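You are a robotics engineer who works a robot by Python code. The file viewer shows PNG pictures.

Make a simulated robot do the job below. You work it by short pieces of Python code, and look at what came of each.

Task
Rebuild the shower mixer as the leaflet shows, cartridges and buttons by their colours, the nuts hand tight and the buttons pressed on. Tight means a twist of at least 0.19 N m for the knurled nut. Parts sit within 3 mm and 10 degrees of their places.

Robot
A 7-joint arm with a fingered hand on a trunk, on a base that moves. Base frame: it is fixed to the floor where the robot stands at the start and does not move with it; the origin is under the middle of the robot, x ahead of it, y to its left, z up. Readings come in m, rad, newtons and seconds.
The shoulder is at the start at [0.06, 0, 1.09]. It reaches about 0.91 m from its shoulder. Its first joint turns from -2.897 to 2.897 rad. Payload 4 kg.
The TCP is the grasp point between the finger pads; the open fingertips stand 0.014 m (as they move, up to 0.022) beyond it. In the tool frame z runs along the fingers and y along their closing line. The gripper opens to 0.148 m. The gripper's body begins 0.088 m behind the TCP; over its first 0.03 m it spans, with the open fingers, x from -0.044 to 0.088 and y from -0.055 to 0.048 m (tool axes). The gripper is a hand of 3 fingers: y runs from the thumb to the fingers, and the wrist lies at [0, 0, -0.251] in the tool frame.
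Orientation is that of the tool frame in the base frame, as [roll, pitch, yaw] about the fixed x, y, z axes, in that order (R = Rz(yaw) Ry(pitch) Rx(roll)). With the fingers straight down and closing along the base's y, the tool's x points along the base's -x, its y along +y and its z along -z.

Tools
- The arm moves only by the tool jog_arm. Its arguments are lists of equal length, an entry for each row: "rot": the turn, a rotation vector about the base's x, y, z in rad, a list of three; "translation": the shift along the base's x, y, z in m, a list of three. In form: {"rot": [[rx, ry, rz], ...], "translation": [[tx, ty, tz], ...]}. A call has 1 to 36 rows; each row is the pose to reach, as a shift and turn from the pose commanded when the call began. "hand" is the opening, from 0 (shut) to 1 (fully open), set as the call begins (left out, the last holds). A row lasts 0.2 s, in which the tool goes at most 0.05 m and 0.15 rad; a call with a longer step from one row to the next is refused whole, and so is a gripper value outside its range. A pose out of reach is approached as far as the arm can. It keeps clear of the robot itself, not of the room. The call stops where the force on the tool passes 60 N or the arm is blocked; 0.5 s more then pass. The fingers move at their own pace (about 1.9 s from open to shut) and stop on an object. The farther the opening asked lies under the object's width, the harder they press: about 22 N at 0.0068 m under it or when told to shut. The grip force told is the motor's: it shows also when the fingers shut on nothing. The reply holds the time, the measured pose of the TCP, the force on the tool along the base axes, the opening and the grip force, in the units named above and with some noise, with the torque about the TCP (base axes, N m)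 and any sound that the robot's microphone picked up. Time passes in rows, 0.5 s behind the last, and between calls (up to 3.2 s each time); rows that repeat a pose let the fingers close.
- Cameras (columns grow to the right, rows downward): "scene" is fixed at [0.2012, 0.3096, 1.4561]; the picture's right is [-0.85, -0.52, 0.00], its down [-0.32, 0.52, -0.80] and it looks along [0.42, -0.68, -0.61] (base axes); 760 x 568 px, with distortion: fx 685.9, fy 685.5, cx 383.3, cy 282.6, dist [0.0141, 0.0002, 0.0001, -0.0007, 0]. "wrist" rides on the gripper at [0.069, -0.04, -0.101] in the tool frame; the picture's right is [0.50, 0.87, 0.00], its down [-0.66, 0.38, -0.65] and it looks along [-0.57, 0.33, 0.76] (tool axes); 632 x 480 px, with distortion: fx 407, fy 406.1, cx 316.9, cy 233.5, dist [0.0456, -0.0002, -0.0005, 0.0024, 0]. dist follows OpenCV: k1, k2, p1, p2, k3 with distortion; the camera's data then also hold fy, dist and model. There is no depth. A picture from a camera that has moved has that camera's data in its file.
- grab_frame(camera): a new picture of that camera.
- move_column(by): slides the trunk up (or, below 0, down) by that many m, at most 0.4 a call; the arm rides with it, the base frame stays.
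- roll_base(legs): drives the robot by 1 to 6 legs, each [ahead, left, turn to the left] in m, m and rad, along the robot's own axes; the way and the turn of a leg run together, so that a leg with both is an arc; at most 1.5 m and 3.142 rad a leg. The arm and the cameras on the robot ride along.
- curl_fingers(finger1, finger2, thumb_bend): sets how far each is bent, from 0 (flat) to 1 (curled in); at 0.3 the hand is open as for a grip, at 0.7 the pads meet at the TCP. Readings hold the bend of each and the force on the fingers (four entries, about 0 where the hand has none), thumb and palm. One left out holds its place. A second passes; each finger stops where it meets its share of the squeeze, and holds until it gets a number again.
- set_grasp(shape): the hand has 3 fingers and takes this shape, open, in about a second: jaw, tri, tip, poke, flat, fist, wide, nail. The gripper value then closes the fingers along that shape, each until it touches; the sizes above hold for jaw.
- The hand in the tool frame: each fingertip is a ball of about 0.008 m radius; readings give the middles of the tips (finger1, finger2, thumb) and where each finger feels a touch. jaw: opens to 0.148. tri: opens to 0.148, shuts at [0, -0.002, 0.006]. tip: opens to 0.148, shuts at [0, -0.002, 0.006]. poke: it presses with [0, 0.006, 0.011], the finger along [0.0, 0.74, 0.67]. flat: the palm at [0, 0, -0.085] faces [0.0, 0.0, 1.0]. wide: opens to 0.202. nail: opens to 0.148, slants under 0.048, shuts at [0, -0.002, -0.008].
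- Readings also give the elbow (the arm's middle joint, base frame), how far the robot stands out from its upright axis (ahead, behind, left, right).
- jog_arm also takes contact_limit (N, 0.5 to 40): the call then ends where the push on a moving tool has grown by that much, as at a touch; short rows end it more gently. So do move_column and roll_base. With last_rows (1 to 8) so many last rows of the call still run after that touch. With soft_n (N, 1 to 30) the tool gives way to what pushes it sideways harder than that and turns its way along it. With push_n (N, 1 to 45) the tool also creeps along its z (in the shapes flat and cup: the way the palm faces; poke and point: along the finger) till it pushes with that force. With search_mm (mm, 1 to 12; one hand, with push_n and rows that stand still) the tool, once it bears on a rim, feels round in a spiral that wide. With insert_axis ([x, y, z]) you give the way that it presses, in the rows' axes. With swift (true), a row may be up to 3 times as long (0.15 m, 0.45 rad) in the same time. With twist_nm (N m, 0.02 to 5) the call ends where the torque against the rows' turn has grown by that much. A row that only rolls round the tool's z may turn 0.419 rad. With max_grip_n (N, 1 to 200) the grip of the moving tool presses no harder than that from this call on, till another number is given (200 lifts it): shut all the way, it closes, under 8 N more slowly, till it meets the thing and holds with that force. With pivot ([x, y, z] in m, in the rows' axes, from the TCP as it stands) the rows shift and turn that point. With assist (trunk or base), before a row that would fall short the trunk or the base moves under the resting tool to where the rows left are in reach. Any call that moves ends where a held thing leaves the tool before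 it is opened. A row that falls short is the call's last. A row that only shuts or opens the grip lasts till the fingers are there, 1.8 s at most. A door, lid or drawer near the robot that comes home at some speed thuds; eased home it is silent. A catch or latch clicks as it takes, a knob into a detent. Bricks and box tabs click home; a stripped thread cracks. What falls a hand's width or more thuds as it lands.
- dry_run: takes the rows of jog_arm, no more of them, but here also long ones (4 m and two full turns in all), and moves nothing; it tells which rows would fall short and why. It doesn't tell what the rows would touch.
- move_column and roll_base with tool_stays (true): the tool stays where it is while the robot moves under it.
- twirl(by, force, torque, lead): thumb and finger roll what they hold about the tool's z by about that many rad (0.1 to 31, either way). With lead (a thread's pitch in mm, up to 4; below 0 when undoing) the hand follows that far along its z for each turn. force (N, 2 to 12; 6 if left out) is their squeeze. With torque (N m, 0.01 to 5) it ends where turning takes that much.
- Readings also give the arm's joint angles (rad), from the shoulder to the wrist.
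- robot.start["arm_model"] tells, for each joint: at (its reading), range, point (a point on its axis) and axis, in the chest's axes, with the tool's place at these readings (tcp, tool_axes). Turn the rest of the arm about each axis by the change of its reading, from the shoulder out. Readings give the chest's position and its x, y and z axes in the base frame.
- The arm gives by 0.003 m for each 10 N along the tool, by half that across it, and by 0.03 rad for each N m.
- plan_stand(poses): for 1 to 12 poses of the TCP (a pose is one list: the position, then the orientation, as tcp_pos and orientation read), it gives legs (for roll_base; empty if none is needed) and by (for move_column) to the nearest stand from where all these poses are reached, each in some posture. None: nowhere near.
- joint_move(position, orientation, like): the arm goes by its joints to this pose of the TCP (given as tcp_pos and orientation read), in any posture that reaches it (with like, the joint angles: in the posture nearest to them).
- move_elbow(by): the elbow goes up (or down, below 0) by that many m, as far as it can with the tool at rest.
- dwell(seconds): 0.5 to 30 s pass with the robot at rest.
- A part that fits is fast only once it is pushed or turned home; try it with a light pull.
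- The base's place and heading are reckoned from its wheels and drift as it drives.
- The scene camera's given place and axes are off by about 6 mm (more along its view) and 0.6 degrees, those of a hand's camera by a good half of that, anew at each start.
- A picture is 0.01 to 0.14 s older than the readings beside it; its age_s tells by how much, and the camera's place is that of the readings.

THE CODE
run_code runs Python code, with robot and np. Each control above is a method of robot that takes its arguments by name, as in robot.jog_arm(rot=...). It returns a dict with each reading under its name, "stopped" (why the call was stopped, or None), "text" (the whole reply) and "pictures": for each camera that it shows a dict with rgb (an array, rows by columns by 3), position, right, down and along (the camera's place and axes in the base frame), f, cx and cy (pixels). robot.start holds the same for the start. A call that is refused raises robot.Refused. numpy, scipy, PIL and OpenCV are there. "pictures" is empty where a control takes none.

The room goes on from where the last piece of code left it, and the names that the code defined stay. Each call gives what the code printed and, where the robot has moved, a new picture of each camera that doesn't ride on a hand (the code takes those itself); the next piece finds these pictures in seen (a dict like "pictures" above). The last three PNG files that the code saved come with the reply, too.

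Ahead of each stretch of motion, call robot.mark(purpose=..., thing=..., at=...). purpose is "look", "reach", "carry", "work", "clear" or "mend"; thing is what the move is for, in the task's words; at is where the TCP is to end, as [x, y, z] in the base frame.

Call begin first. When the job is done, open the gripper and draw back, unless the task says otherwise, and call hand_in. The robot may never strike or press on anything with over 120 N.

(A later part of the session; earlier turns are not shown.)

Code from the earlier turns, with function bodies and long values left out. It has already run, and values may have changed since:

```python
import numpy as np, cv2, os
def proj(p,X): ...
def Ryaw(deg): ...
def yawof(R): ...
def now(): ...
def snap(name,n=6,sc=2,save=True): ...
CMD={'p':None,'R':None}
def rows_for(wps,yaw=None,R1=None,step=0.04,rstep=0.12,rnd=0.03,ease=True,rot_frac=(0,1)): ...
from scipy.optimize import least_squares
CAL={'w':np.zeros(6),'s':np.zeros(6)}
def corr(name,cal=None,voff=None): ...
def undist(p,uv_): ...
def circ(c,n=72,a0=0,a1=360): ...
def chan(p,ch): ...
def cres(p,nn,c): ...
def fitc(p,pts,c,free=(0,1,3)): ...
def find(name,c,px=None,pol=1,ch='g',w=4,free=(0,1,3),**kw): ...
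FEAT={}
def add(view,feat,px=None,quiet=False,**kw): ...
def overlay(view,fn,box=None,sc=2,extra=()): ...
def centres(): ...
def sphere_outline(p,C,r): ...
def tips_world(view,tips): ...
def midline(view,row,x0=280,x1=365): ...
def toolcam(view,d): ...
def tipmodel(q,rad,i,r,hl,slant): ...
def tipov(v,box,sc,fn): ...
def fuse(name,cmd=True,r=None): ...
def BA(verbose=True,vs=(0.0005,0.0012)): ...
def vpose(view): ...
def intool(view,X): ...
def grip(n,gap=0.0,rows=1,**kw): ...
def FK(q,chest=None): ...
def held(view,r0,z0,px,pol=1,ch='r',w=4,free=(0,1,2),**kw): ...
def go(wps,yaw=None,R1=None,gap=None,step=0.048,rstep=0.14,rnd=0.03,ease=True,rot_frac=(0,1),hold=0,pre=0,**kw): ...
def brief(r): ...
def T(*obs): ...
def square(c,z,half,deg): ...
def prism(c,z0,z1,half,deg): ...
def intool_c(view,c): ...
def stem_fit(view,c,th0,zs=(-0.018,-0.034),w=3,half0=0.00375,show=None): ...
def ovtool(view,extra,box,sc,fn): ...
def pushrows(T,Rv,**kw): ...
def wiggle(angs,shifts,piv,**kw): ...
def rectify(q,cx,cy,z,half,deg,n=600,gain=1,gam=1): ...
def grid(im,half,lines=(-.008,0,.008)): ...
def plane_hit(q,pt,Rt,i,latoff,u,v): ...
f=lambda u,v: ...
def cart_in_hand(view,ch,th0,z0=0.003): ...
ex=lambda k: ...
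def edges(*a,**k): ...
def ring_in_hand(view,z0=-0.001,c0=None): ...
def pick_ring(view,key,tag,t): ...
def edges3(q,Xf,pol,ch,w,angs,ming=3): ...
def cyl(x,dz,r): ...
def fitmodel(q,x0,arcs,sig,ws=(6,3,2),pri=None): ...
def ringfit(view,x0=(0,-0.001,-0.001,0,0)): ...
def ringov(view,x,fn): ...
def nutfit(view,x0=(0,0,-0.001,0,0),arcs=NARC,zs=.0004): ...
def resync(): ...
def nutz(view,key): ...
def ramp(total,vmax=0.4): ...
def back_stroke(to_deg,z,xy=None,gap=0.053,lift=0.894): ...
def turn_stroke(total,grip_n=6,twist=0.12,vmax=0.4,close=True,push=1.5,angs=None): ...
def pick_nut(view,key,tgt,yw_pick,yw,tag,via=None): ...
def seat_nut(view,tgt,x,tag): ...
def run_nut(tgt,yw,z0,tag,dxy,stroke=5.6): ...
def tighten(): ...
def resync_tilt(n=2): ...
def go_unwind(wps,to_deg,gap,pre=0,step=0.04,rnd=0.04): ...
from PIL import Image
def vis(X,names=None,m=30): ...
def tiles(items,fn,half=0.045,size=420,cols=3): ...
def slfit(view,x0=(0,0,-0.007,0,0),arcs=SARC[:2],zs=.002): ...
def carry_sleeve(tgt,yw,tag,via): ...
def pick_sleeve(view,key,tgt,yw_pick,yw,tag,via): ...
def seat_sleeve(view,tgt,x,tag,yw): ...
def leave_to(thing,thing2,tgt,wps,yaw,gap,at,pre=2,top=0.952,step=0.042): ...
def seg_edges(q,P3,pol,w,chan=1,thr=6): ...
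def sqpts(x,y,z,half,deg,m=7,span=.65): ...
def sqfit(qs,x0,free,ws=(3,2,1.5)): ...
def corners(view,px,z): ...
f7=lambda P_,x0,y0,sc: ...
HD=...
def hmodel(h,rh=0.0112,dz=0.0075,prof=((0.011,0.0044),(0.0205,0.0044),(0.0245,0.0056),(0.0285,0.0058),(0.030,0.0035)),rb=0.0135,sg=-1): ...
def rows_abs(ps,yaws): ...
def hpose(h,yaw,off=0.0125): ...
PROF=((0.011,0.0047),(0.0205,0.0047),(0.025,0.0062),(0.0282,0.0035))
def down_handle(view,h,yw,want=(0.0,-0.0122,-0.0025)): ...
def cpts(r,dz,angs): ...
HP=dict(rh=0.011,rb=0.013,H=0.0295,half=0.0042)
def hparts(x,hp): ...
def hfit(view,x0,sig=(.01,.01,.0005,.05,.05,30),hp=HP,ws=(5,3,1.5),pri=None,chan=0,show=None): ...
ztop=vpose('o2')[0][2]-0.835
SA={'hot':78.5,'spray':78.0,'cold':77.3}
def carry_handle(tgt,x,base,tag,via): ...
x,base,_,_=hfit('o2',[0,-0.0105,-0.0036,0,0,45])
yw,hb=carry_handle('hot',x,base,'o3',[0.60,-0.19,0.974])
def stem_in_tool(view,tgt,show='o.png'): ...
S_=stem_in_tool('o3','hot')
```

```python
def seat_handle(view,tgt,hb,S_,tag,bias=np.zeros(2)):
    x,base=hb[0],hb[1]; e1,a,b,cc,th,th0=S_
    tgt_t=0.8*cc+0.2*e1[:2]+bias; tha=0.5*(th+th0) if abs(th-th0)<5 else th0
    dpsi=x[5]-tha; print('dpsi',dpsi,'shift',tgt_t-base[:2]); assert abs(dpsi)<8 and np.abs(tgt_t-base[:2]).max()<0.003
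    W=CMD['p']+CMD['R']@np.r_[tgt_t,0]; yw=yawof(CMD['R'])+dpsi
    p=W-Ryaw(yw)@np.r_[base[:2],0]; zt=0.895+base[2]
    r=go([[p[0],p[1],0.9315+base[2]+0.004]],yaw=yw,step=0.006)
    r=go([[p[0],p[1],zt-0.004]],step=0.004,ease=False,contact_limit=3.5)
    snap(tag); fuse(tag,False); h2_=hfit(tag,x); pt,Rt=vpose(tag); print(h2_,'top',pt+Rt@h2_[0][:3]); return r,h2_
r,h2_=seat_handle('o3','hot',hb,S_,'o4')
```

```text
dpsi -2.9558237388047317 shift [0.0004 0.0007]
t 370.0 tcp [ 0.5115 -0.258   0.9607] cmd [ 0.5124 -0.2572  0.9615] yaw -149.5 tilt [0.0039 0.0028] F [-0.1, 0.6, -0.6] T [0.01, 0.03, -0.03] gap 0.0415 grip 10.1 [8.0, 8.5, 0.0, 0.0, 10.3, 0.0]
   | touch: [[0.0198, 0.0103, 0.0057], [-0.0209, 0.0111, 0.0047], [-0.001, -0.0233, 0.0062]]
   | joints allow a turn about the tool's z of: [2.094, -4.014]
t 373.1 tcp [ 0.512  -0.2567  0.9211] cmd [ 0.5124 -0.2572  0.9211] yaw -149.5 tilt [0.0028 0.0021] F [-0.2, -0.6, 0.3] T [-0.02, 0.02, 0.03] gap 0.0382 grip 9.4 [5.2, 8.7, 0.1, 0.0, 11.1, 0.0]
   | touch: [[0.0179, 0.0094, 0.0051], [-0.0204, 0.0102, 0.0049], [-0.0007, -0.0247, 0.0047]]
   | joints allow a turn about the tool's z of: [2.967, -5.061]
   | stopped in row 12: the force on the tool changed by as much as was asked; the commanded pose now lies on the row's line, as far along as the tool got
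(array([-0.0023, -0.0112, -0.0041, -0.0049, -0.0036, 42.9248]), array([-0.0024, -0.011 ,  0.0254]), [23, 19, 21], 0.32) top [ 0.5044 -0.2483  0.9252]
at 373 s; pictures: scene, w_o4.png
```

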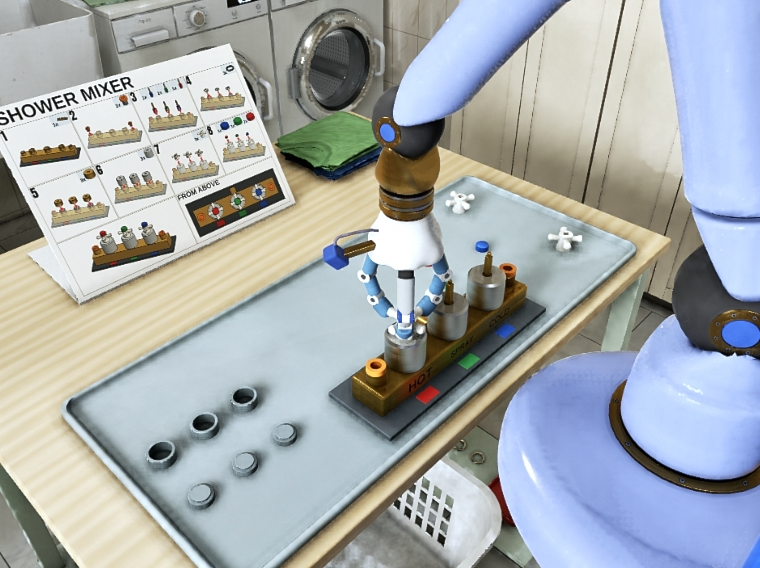

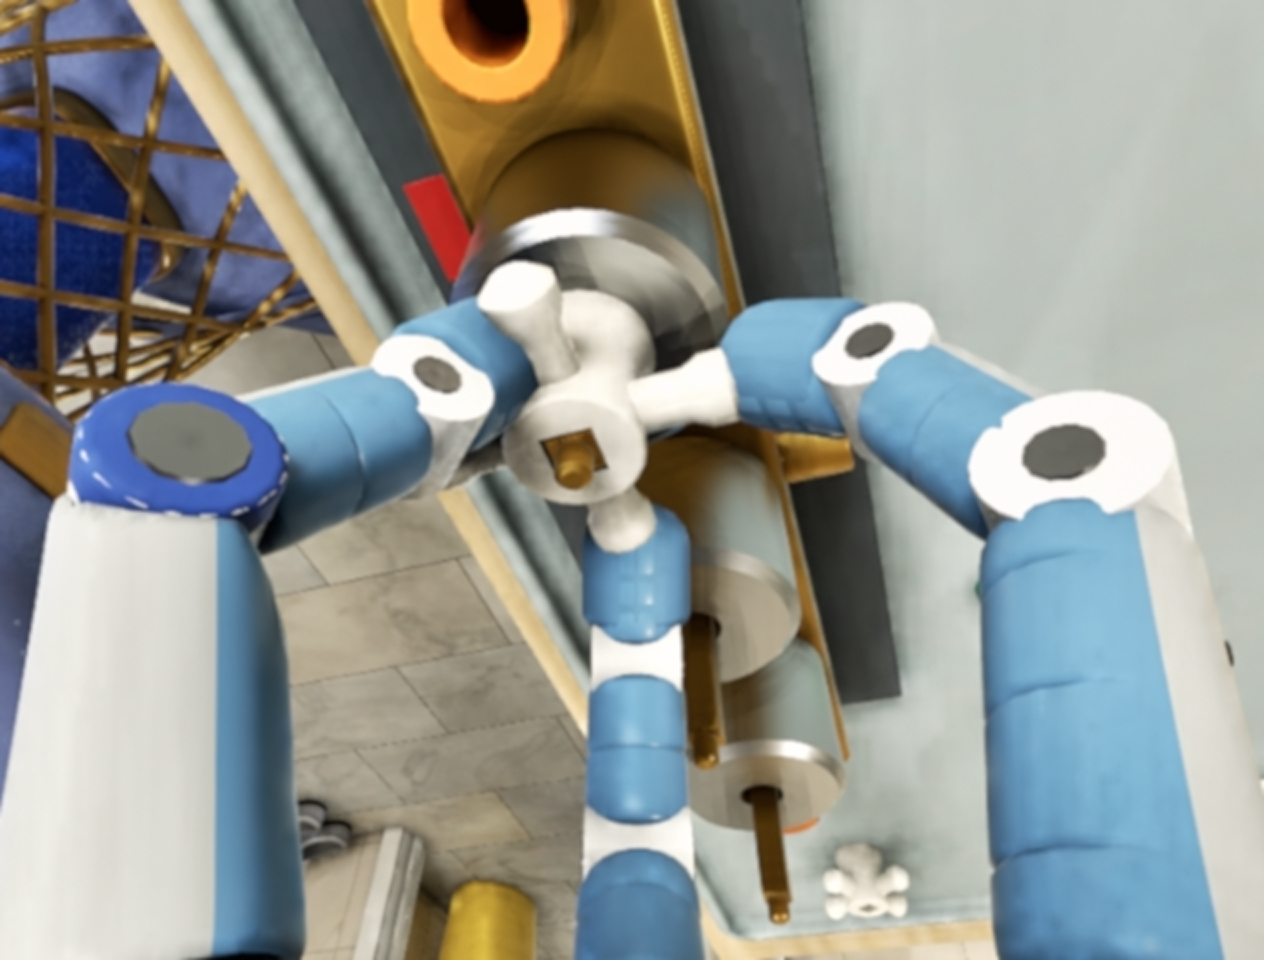

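```python
def to_handle(nm,yw,via,tag):
    p=hpose(HD[nm],yw,0.011); p0=CMD['p'].copy()
    robot.mark(purpose='clear',thing='cross handle',at=[float(p0[0]),float(p0[1]),0.955])
    r=go([[p0[0],p0[1],0.955]],gap=0.056,pre=2,step=0.02)
    robot.mark(purpose='reach',thing='cross handle',at=[float(p[0]),float(p[1]),0.833])
    d=p-p0[:2]; d/=np.linalg.norm(d)
    r=go(via+[[p[0]-0.035*d[0],p[1]-0.035*d[1],0.925],[p[0],p[1],0.868]],yaw=yw+0.6,gap=0.061,step=0.042,rnd=0.05)
    snap(tag); fuse(tag)
    h=sqfit([corr(tag)],HD[nm],(0,1,3,4),ws=(6,3,1.5)); print(h,intool(tag,h[0]))
    hf=hfit(tag,np.r_[intool(tag,h[0]),0,0,45]); print(hf)
    return h,hf
h,hf=to_handle('h2',-169.4,[[0.545,-0.33,0.965]],'p1')
```

```text
t 375.2 tcp [ 0.5111 -0.2566  0.9553] cmd [ 0.5124 -0.2572  0.955 ] yaw -149.4 tilt [0.0038 0.003 ] F [-0.2, 0.4, -0.7] T [0.03, 0.0, -0.03] gap 0.0568 grip 0.1 [0.0, 0.0, 0.0, 0.0, 0.1, 0.0]
   | joints allow a turn about the tool's z of: [2.094, -4.189]
t 378.7 tcp [ 0.6365 -0.6942  0.8667] cmd [ 0.6375 -0.6946  0.868 ] yaw -169.0 tilt [0.     0.0042] F [-0.7, -0.4, 0.0] T [0.02, 0.01, -0.02] gap 0.0611 grip 0.1 [0.0, 0.0, 0.0, 0.0, 0.0, 0.1]
   | joints allow a turn about the tool's z of: [2.618, -3.665]
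(array([ 0.6349, -0.6848,  0.835 ,  0.0042, 55.4334]), [27], 0.14) [ 0.0001 -0.0097  0.0321]
(array([ 0.0001, -0.0097,  0.0321,  0.0338, -0.0204, 46.1551]), array([-0.0005, -0.0106,  0.0616]), [26, 25, 21], 0.38)
at 379 s; pictures: scene, w_p1.png
```

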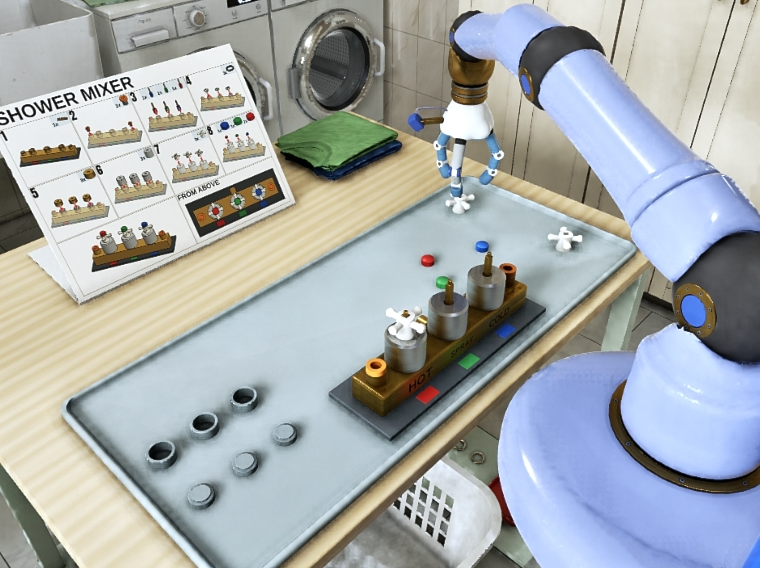

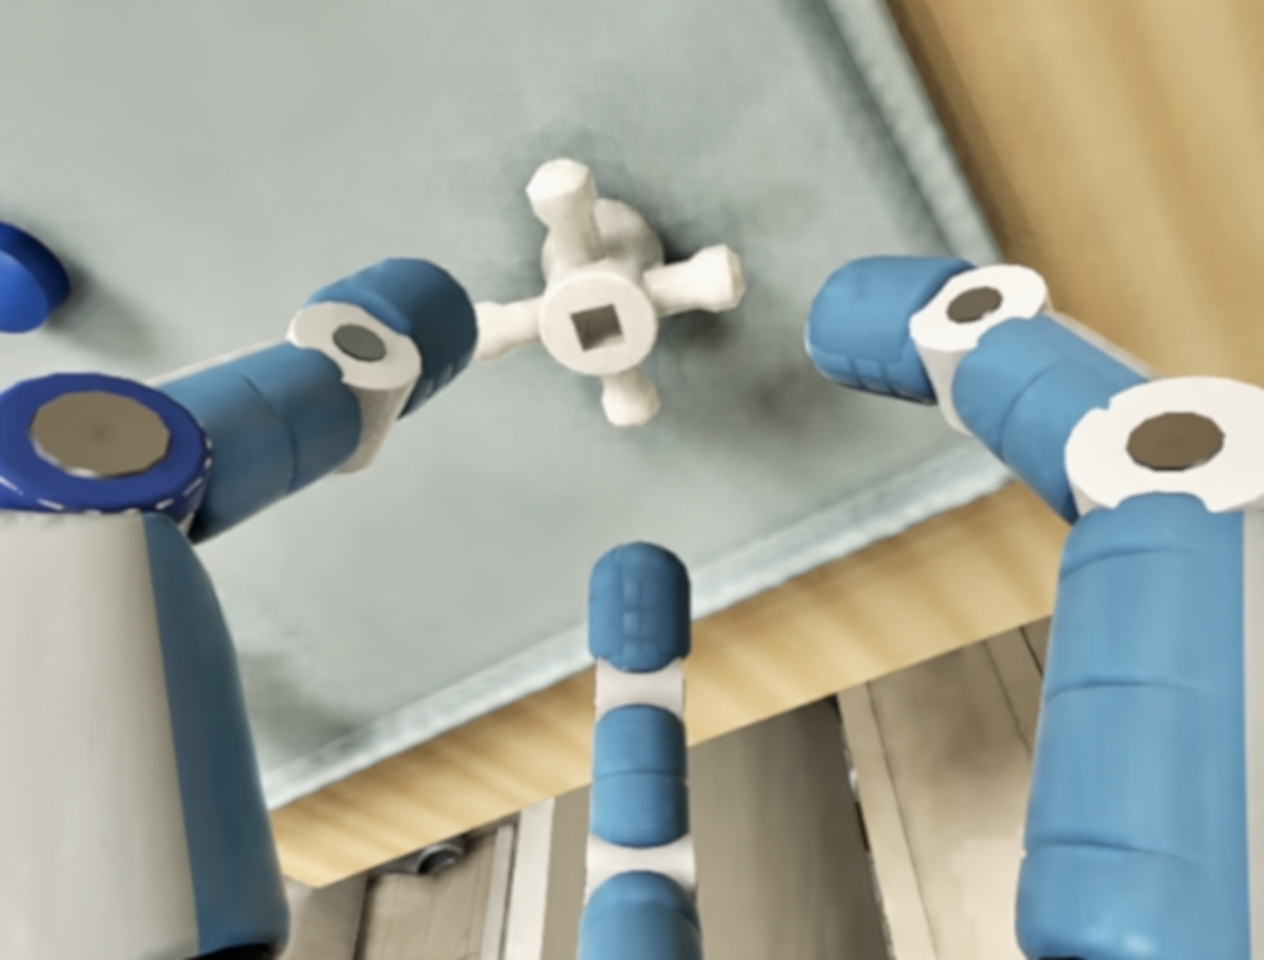

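```python
r=down_handle('p1',h[0],-169.4,want=(0.0,-0.0105,-0.0028))
snap('p2',save=False); fuse('p2'); zt=vpose('p2')[0][2]-0.835; print(zt)
hf=hfit('p2',[-0.0005,-0.0098,zt,0,0,45],show='o.png'); print(hf)
```

```text
[0.0001 0.0008 0.0349] [ 0.6377 -0.6954  0.8331]
t 380.1 tcp [ 0.637  -0.6951  0.8311] cmd [ 0.6377 -0.6954  0.8328] yaw -170.1 tilt [0.002 0.005] F [-0.2, 0.2, 0.2] T [-0.04, 0.0, 0.04] gap 0.0611 grip 0.0 [0.1, 0.1, 0.0, 0.0, 0.0, 0.0]
   | joints allow a turn about the tool's z of: [2.618, -3.84]
t 381.4 tcp [ 0.637  -0.6951  0.831 ] cmd [ 0.6377 -0.6954  0.8328] yaw -170.1 tilt [0.002  0.0051] F [-0.5, -0.6, 0.0] T [0.0, 0.0, -0.02] gap 0.0428 grip 7.2 [3.0, 4.6, 0.1, 0.0, 4.7, 0.0]
   | mean force: [-0.2, -0.03, -0.05]
   | touch: [[0.0195, 0.0096, 0.006], [-0.0192, 0.0107, 0.006], [-0.0001, -0.0243, 0.0059]]
   | joints allow a turn about the tool's z of: [2.618, -3.84]
[[0.0243, 0.014, 0.006], [-0.0236, 0.0137, 0.0046], [-0.0006, -0.03, 0.0063]]
-0.003399989639742529
(array([ 0.0002, -0.0109, -0.0033,  0.0243, -0.0265, 44.8288]), array([-0.0005, -0.0117,  0.0262]), [28, 24, 20], 0.51)
at 381 s; pictures: scene, o.png
```

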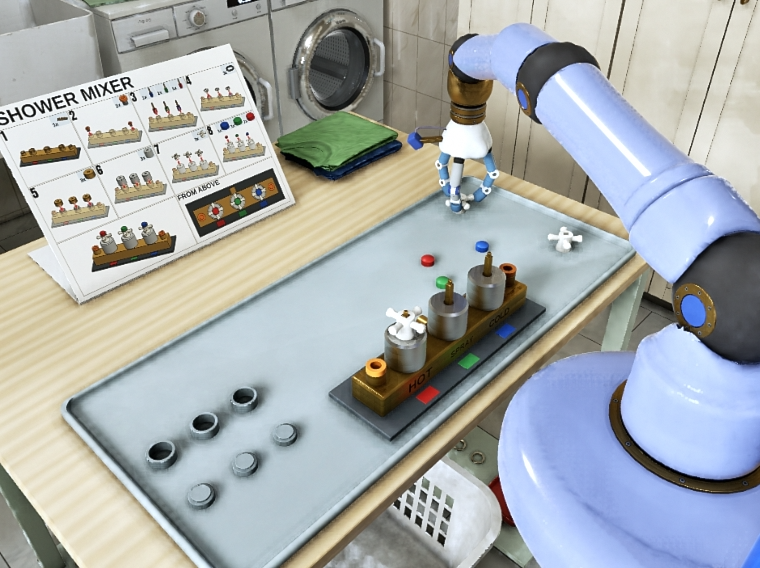

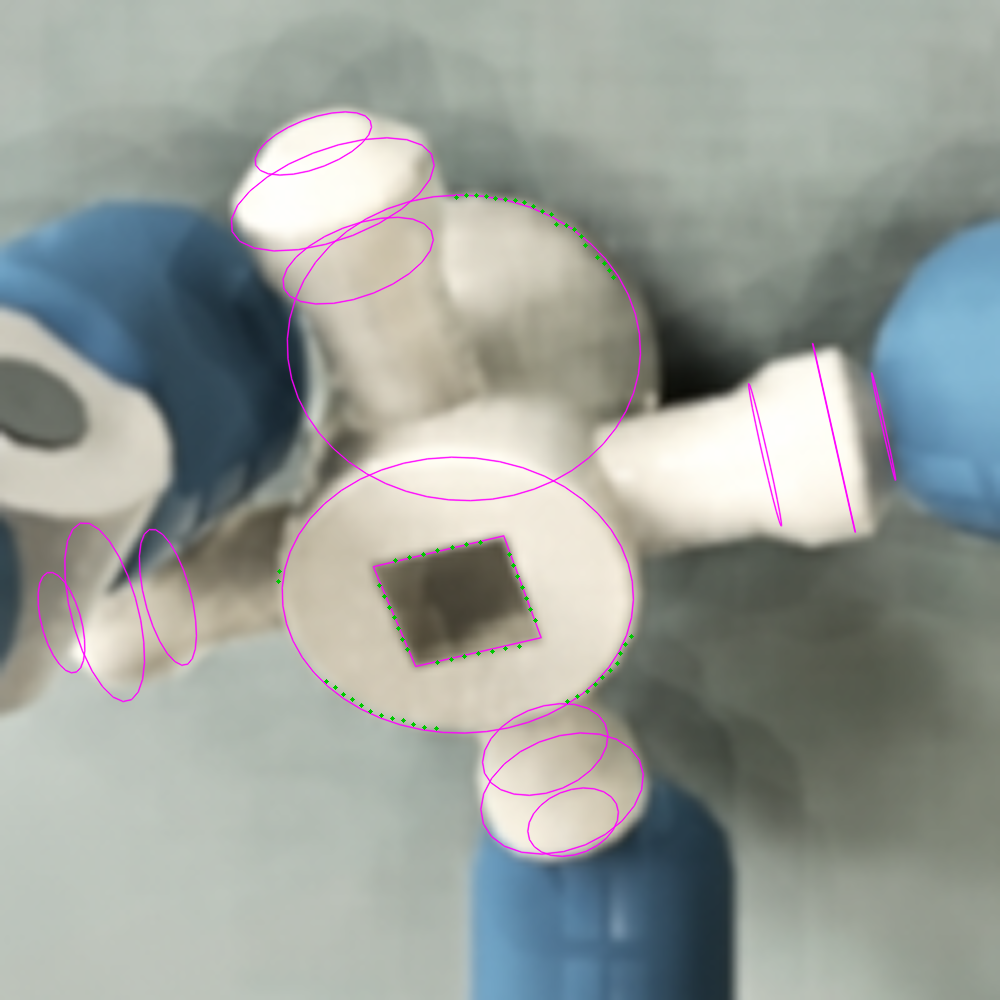

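```python
x,base,_,_=hfit('p2',[0.0002,-0.0109,-0.0033,0,0,45],sig=(.01,.01,.0003,.0005,.0005,30)); print(x,base)
x[5]-=1.0
yw,hb=carry_handle('spray',x,base,'p3',[0.565,-0.45,0.976]); print(yw,hb)
S_=stem_in_tool('p3','spray',show='o2.png'); print(S_[3]-hb[1][:2])
```

```text
[-0.0003 -0.0107 -0.0027 -0.     -0.     44.5096] [-0.0003 -0.0107  0.0268]
t 384.9 tcp [ 0.4918 -0.3423  0.9704] cmd [ 0.4933 -0.3408  0.971 ] yaw -148.3 tilt [-0.0071  0.002 ] F [0.3, 0.4, 0.2] T [-0.02, 0.02, -0.03] gap 0.0423 grip 10.2 [8.0, 8.2, 0.0, 0.0, 10.9, 0.0]
   | touch: [[0.0208, 0.0101, 0.0058], [-0.019, 0.0089, 0.0047], [0.0024, -0.0245, 0.0055]]
   | joints allow a turn about the tool's z of: [2.443, -3.665]
-147.89037077207533 (array([ 0.0008, -0.0114, -0.0027, -0.0123,  0.017 , 44.8022]), array([ 0.0013, -0.011 ,  0.0268]), [28, 20, 21], 0.28)
pose [ 0.0014 -0.0112  0.0756] rim [ 0.0012 -0.013   0.0756] 32 hole [ 0.0014 -0.0129  0.0756] 60
stem [ 0.0001  0.0043 45.9533] 36 0.32 expected 43.79356135699658
[ 0.0001 -0.0018]
at 385 s; pictures: scene, w_p3.png, o.png, o2.png
```

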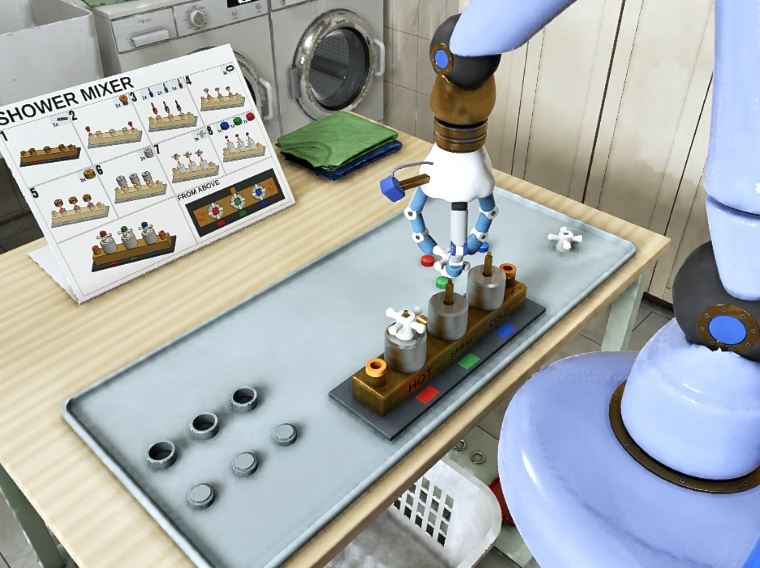

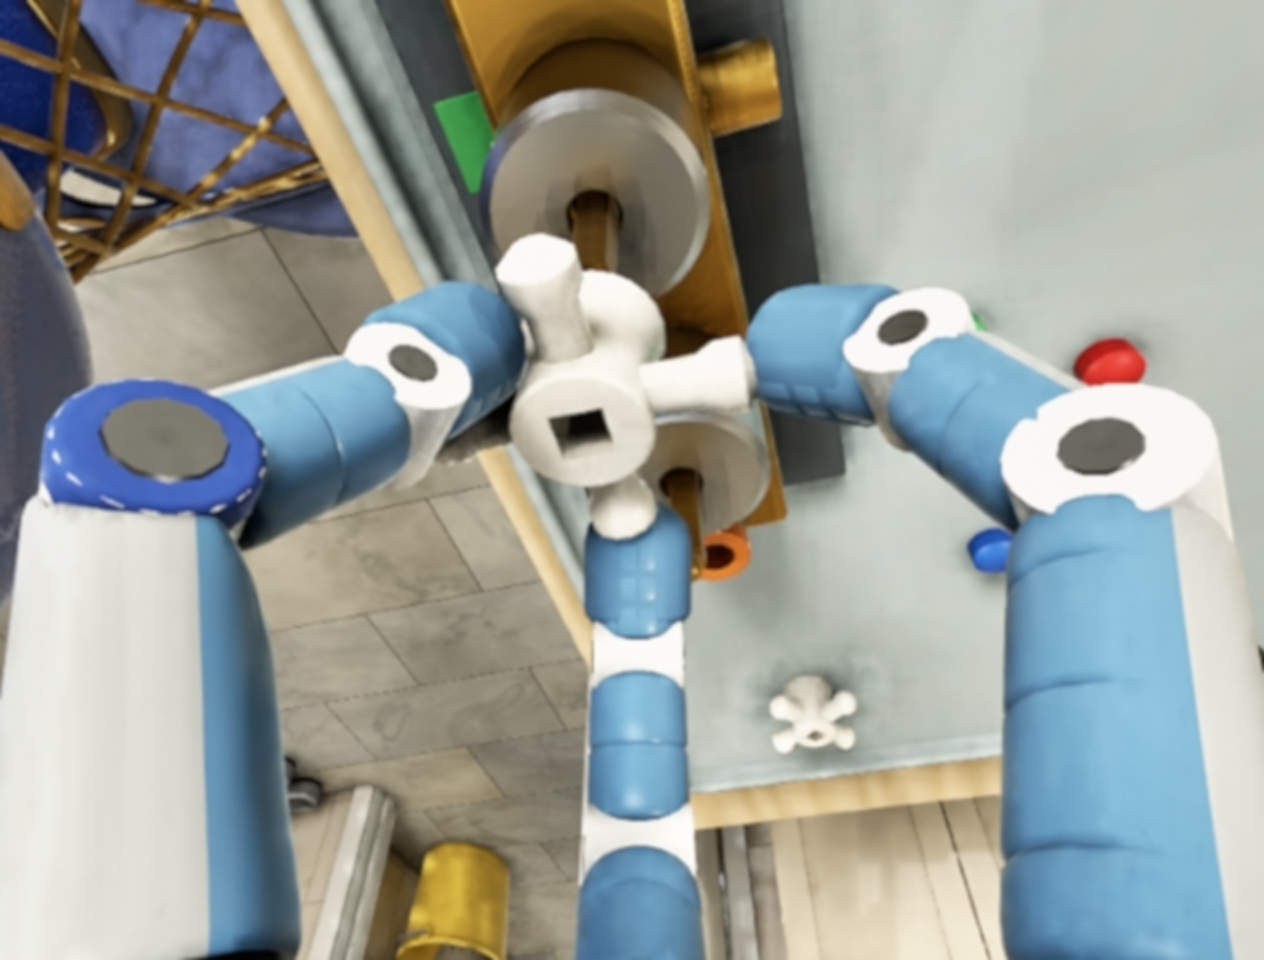

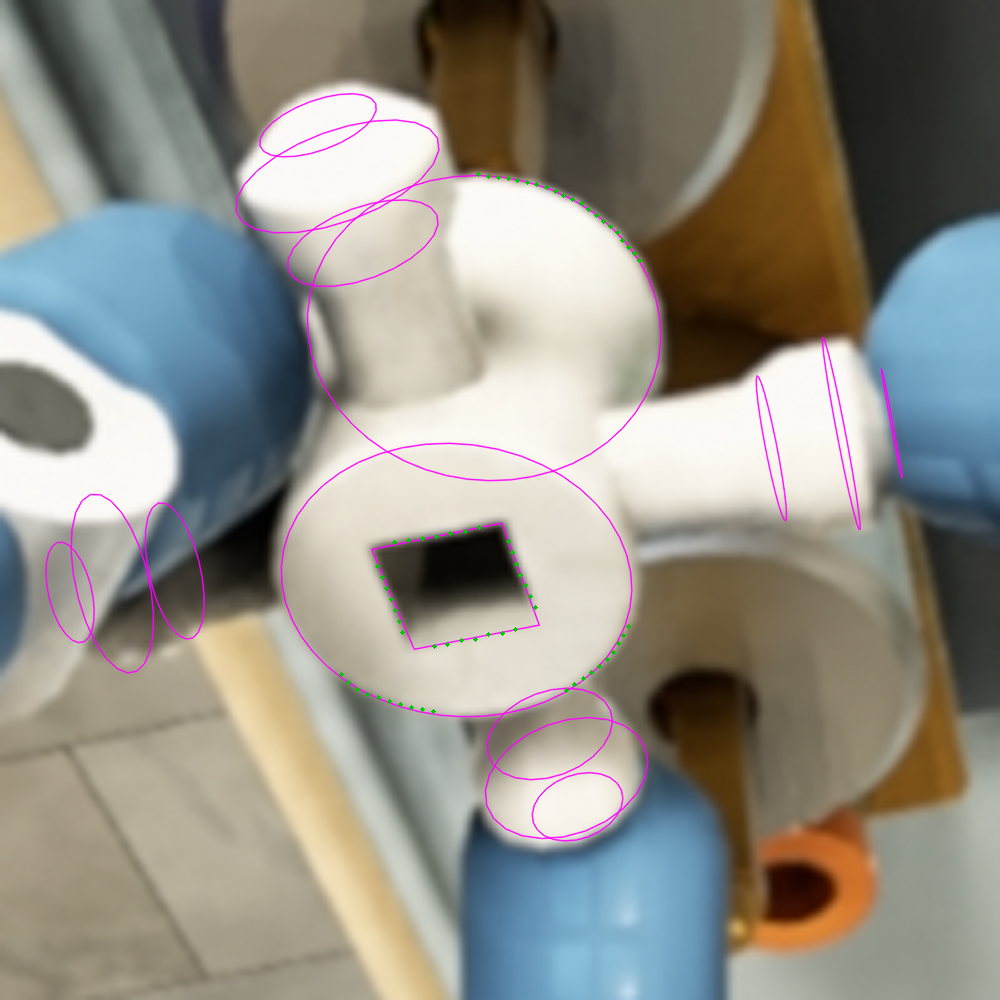

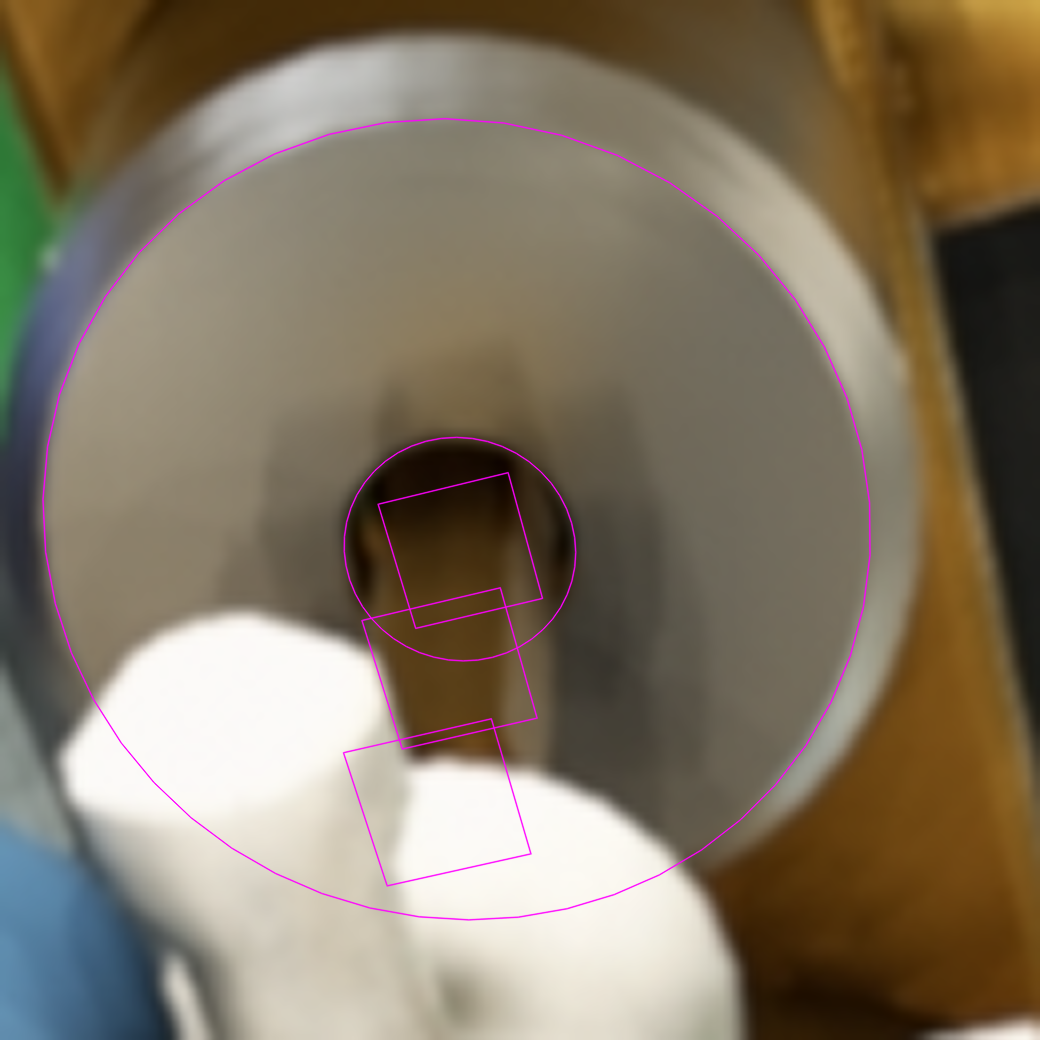

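```python
S2=list(S_); S2[3]=np.array([0.0014,-0.0123])
r,h2_=seat_handle('p3','spray',hb,S2,'p4')
```

```text
dpsi -0.07123870129444754 shift [ 0.0001 -0.001 ]
t 385.5 tcp [ 0.4918 -0.3406  0.9612] cmd [ 0.4928 -0.3399  0.9623] yaw -148.3 tilt [-0.0046  0.0024] F [-0.3, 0.3, -0.9] T [-0.01, -0.01, 0.0] gap 0.0418 grip 10.1 [8.0, 7.6, 0.1, 0.0, 10.9, 0.0]
   | touch: [[0.0211, 0.0095, 0.0051], [-0.0187, 0.0097, 0.0054], [0.0012, -0.0251, 0.0058]]
   | joints allow a turn about the tool's z of: [2.443, -3.84]
t 388.6 tcp [ 0.4931 -0.3413  0.9202] cmd [ 0.4928 -0.3399  0.9202] yaw -148.3 tilt [-0.0031  0.0024] F [-1.0, -1.0, 1.3] T [0.01, -0.02, 0.02] gap 0.0407 grip 9.7 [8.6, 6.3, 0.1, 0.1, 11.5, 0.1]
   | touch: [[0.0209, 0.01, 0.0049], [-0.0183, 0.0087, 0.0046], [0.0013, -0.0246, 0.0052]]
   | joints allow a turn about the tool's z of: [3.316, -4.712]
   | stopped in row 12: the force on the tool changed by as much as was asked; the commanded pose now lies on the row's line, as far along as the tool got
(array([ 0.0024, -0.0113, -0.004 , -0.0043, -0.0103, 47.6866]), array([ 0.0021, -0.0112,  0.0255]), [22, 25, 21], 0.35) top [ 0.4891 -0.3304  0.9241]
at 389 s; pictures: scene, w_p4.png
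```

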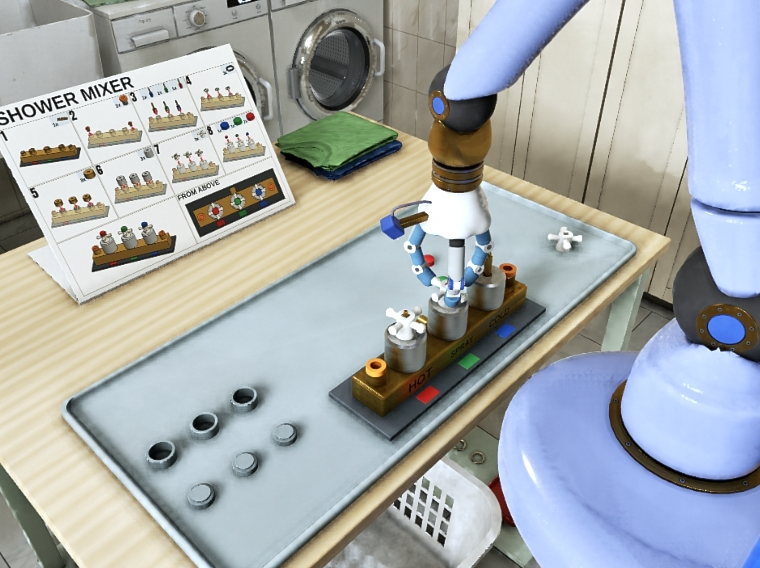

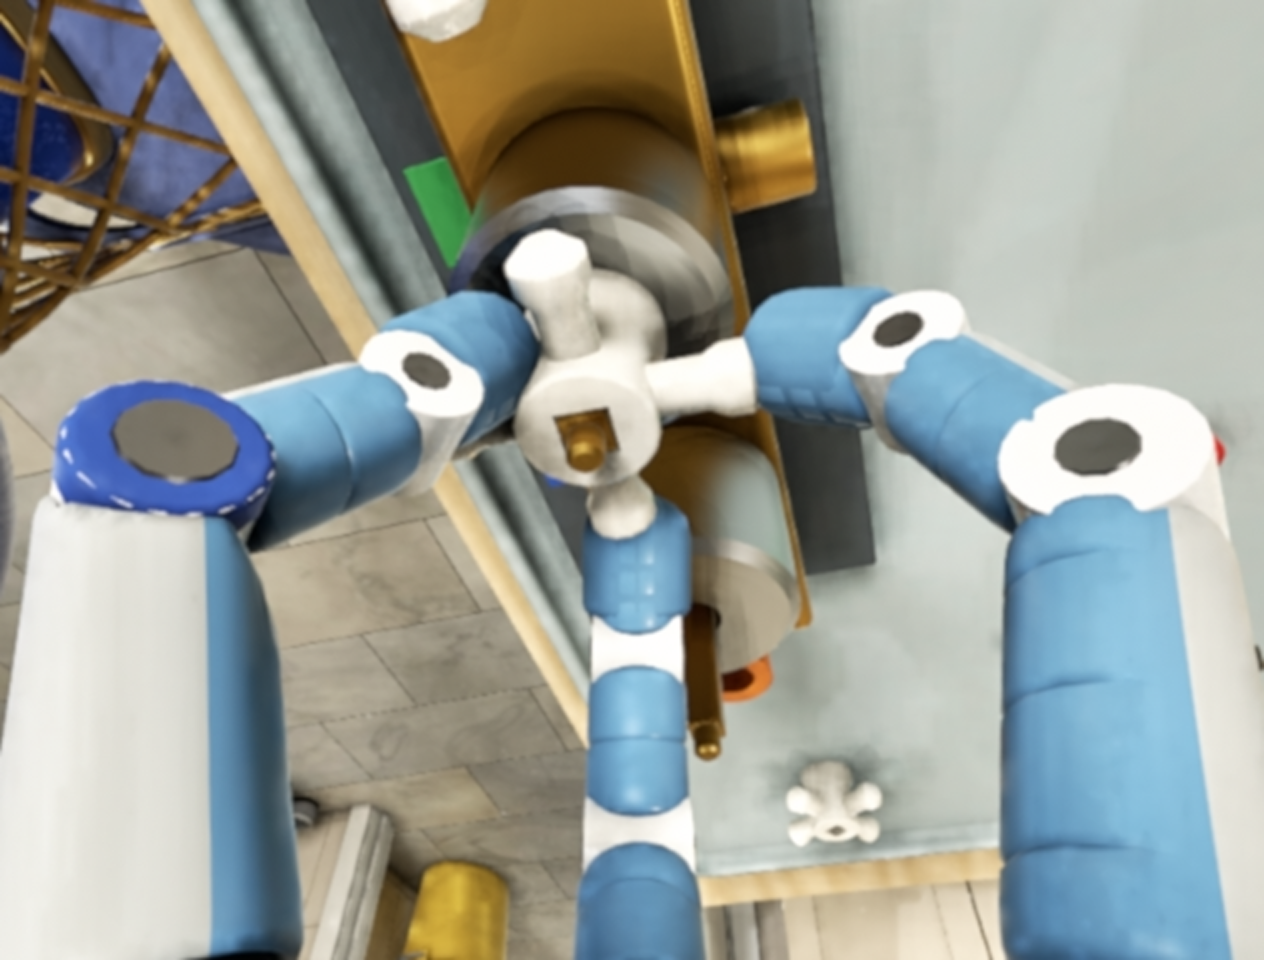

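```python
h,hf=to_handle('h3',-109.6,[[0.487,-0.39,0.966],[0.472,-0.48,0.962]],'q1')
```

```text
t 390.7 tcp [ 0.4908 -0.3406  0.9551] cmd [ 0.4928 -0.3399  0.955 ] yaw -148.3 tilt [-0.0035  0.0005] F [-0.2, 0.6, -0.5] T [0.02, -0.02, 0.0] gap 0.0579 grip 0.0 [0.0, 0.1, 0.0, 0.0, 0.0, 0.0]
   | joints allow a turn about the tool's z of: [2.443, -3.84]
t 393.5 tcp [ 0.4396 -0.6667  0.8691] cmd [ 0.4412 -0.6659  0.868 ] yaw -109.7 tilt [0.0033 0.0014] F [-0.3, -0.2, -1.0] T [-0.03, -0.02, -0.04] gap 0.0629 grip 0.0 [0.0, 0.0, 0.1, 0.0, 0.0, 0.1]
   | joints allow a turn about the tool's z of: [4.363, -3.142]
(array([ 0.4294, -0.662 ,  0.835 ,  0.0042, 24.9119]), [26], 0.16) [ 0.0005 -0.0115  0.0337]
(array([ 0.0005, -0.0114,  0.0338,  0.0016, -0.017 , 45.8295]), array([ 0.    , -0.0115,  0.0633]), [26, 25, 21], 0.29)
at 394 s; pictures: scene, w_q1.png
```

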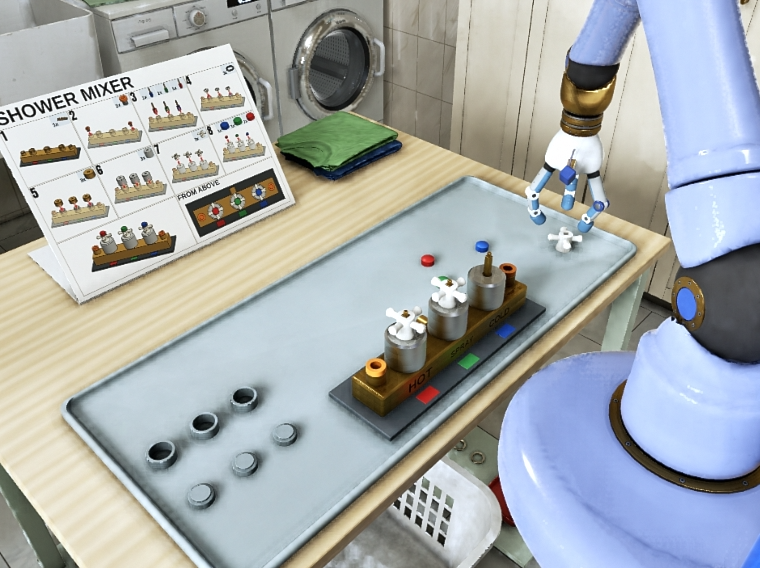

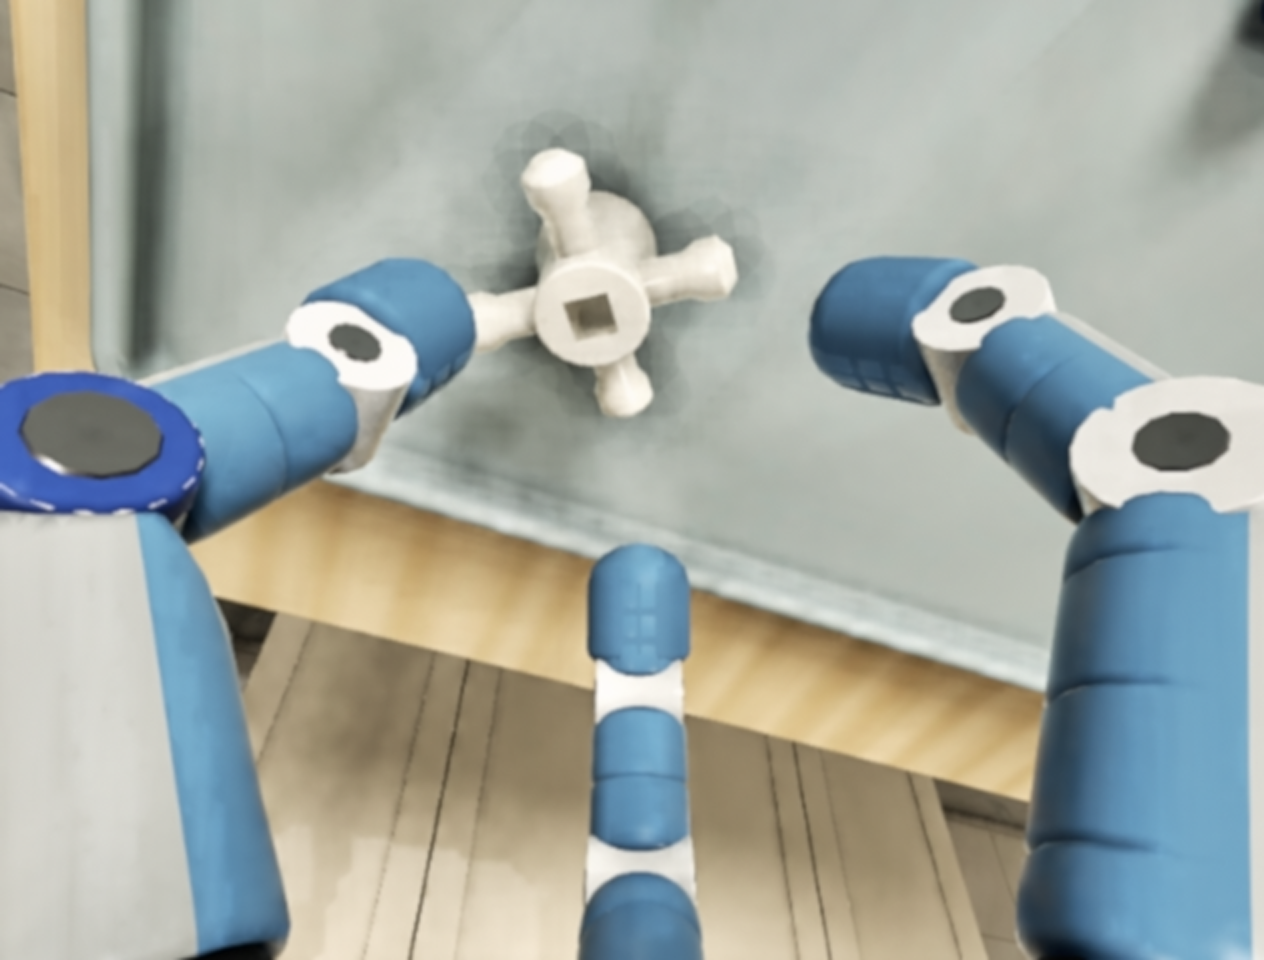

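```python
r=down_handle('q1',h[0],-109.5,want=(0.0,-0.0105,-0.0028))
snap('q2',save=False); fuse('q2'); zt=vpose('q2')[0][2]-0.835; print(zt)
hf=hfit('q2',[-0.0003,-0.0102,zt,0,0,45],sig=(.01,.01,.0004,.002,.002,30),show='o0.png'); print(hf)
x,base=hf[:2]
assert 0.039<r['finger_gap']<0.047 and abs(x[5]-45)<5 and hf[3]<0.6 and min(np.array(r['finger forces'])[[0,1,4]])>2
yw,hb=carry_handle('cold',x,base,'q3',[0.46,-0.53,0.974]); print(yw,hb)
S_=stem_in_tool('q3','cold',show='o2.png'); print(S_[3]-hb[1][:2])
```

```text
[ 0.0005 -0.001   0.0365] [ 0.4404 -0.6651  0.8315]
t 394.7 tcp [ 0.44   -0.6659  0.8325] cmd [ 0.4404 -0.6651  0.832 ] yaw -109.8 tilt [0.003  0.0015] F [0.9, 0.3, 0.3] T [0.02, 0.02, -0.01] gap 0.0629 grip 0.0 [0.1, 0.1, 0.0, 0.1, 0.1, 0.1]
   | joints allow a turn about the tool's z of: [4.363, -3.142]
t 396.2 tcp [ 0.44   -0.6658  0.8327] cmd [ 0.4404 -0.6651  0.832 ] yaw -109.7 tilt [0.0027 0.0013] F [-0.6, 0.0, 1.3] T [-0.01, 0.0, 0.01] gap 0.0426 grip 6.9 [4.1, 6.2, 0.0, 0.0, 6.1, 0.0]
   | mean force: [0.05, 0.06, -0.11]
   | touch: [[0.0198, 0.009, 0.005], [-0.0204, 0.0113, 0.0065], [-0.0005, -0.0241, 0.0058]]
   | joints allow a turn about the tool's z of: [4.363, -3.142]
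[[0.0242, 0.0137, 0.0046], [-0.0233, 0.0147, 0.0059], [0.0003, -0.0305, 0.0058]]
-0.002515906621733066
(array([-0.0007, -0.0108, -0.0022, -0.0003, -0.0001, 45.6967]), array([-0.0007, -0.0108,  0.0273]), [27, 22, 21], 0.3)
t 399.1 tcp [ 0.4746 -0.4246  0.9715] cmd [ 0.4752 -0.4234  0.971 ] yaw -147.1 tilt [-0.0006 -0.0005] F [0.4, -0.2, 0.4] T [0.02, -0.01, -0.01] gap 0.0411 grip 10.1 [7.5, 10.0, 0.0, 0.0, 10.5, 0.0]
   | touch: [[0.0192, 0.01, 0.0063], [-0.0196, 0.0108, 0.0066], [-0.0009, -0.0234, 0.0061]]
   | joints allow a turn about the tool's z of: [3.665, -3.491]
-146.40326273159346 (array([-0.0016, -0.0105, -0.0012, -0.0139,  0.0283, 45.983 ]), array([-0.0008, -0.0101,  0.0282]), [23, 21, 21], 0.4)
pose [ 0.0001 -0.0112  0.0763] rim [ 0.0006 -0.0123  0.0763] 25 hole [ 0.0009 -0.0123  0.0763] 60
stem [  0.0223   0.0304 129.4558] 16 0.47 expected 45.84395159363335
[0.0128 0.0171]
at 399 s; pictures: scene, w_q3.png, o.png, o2.png
```

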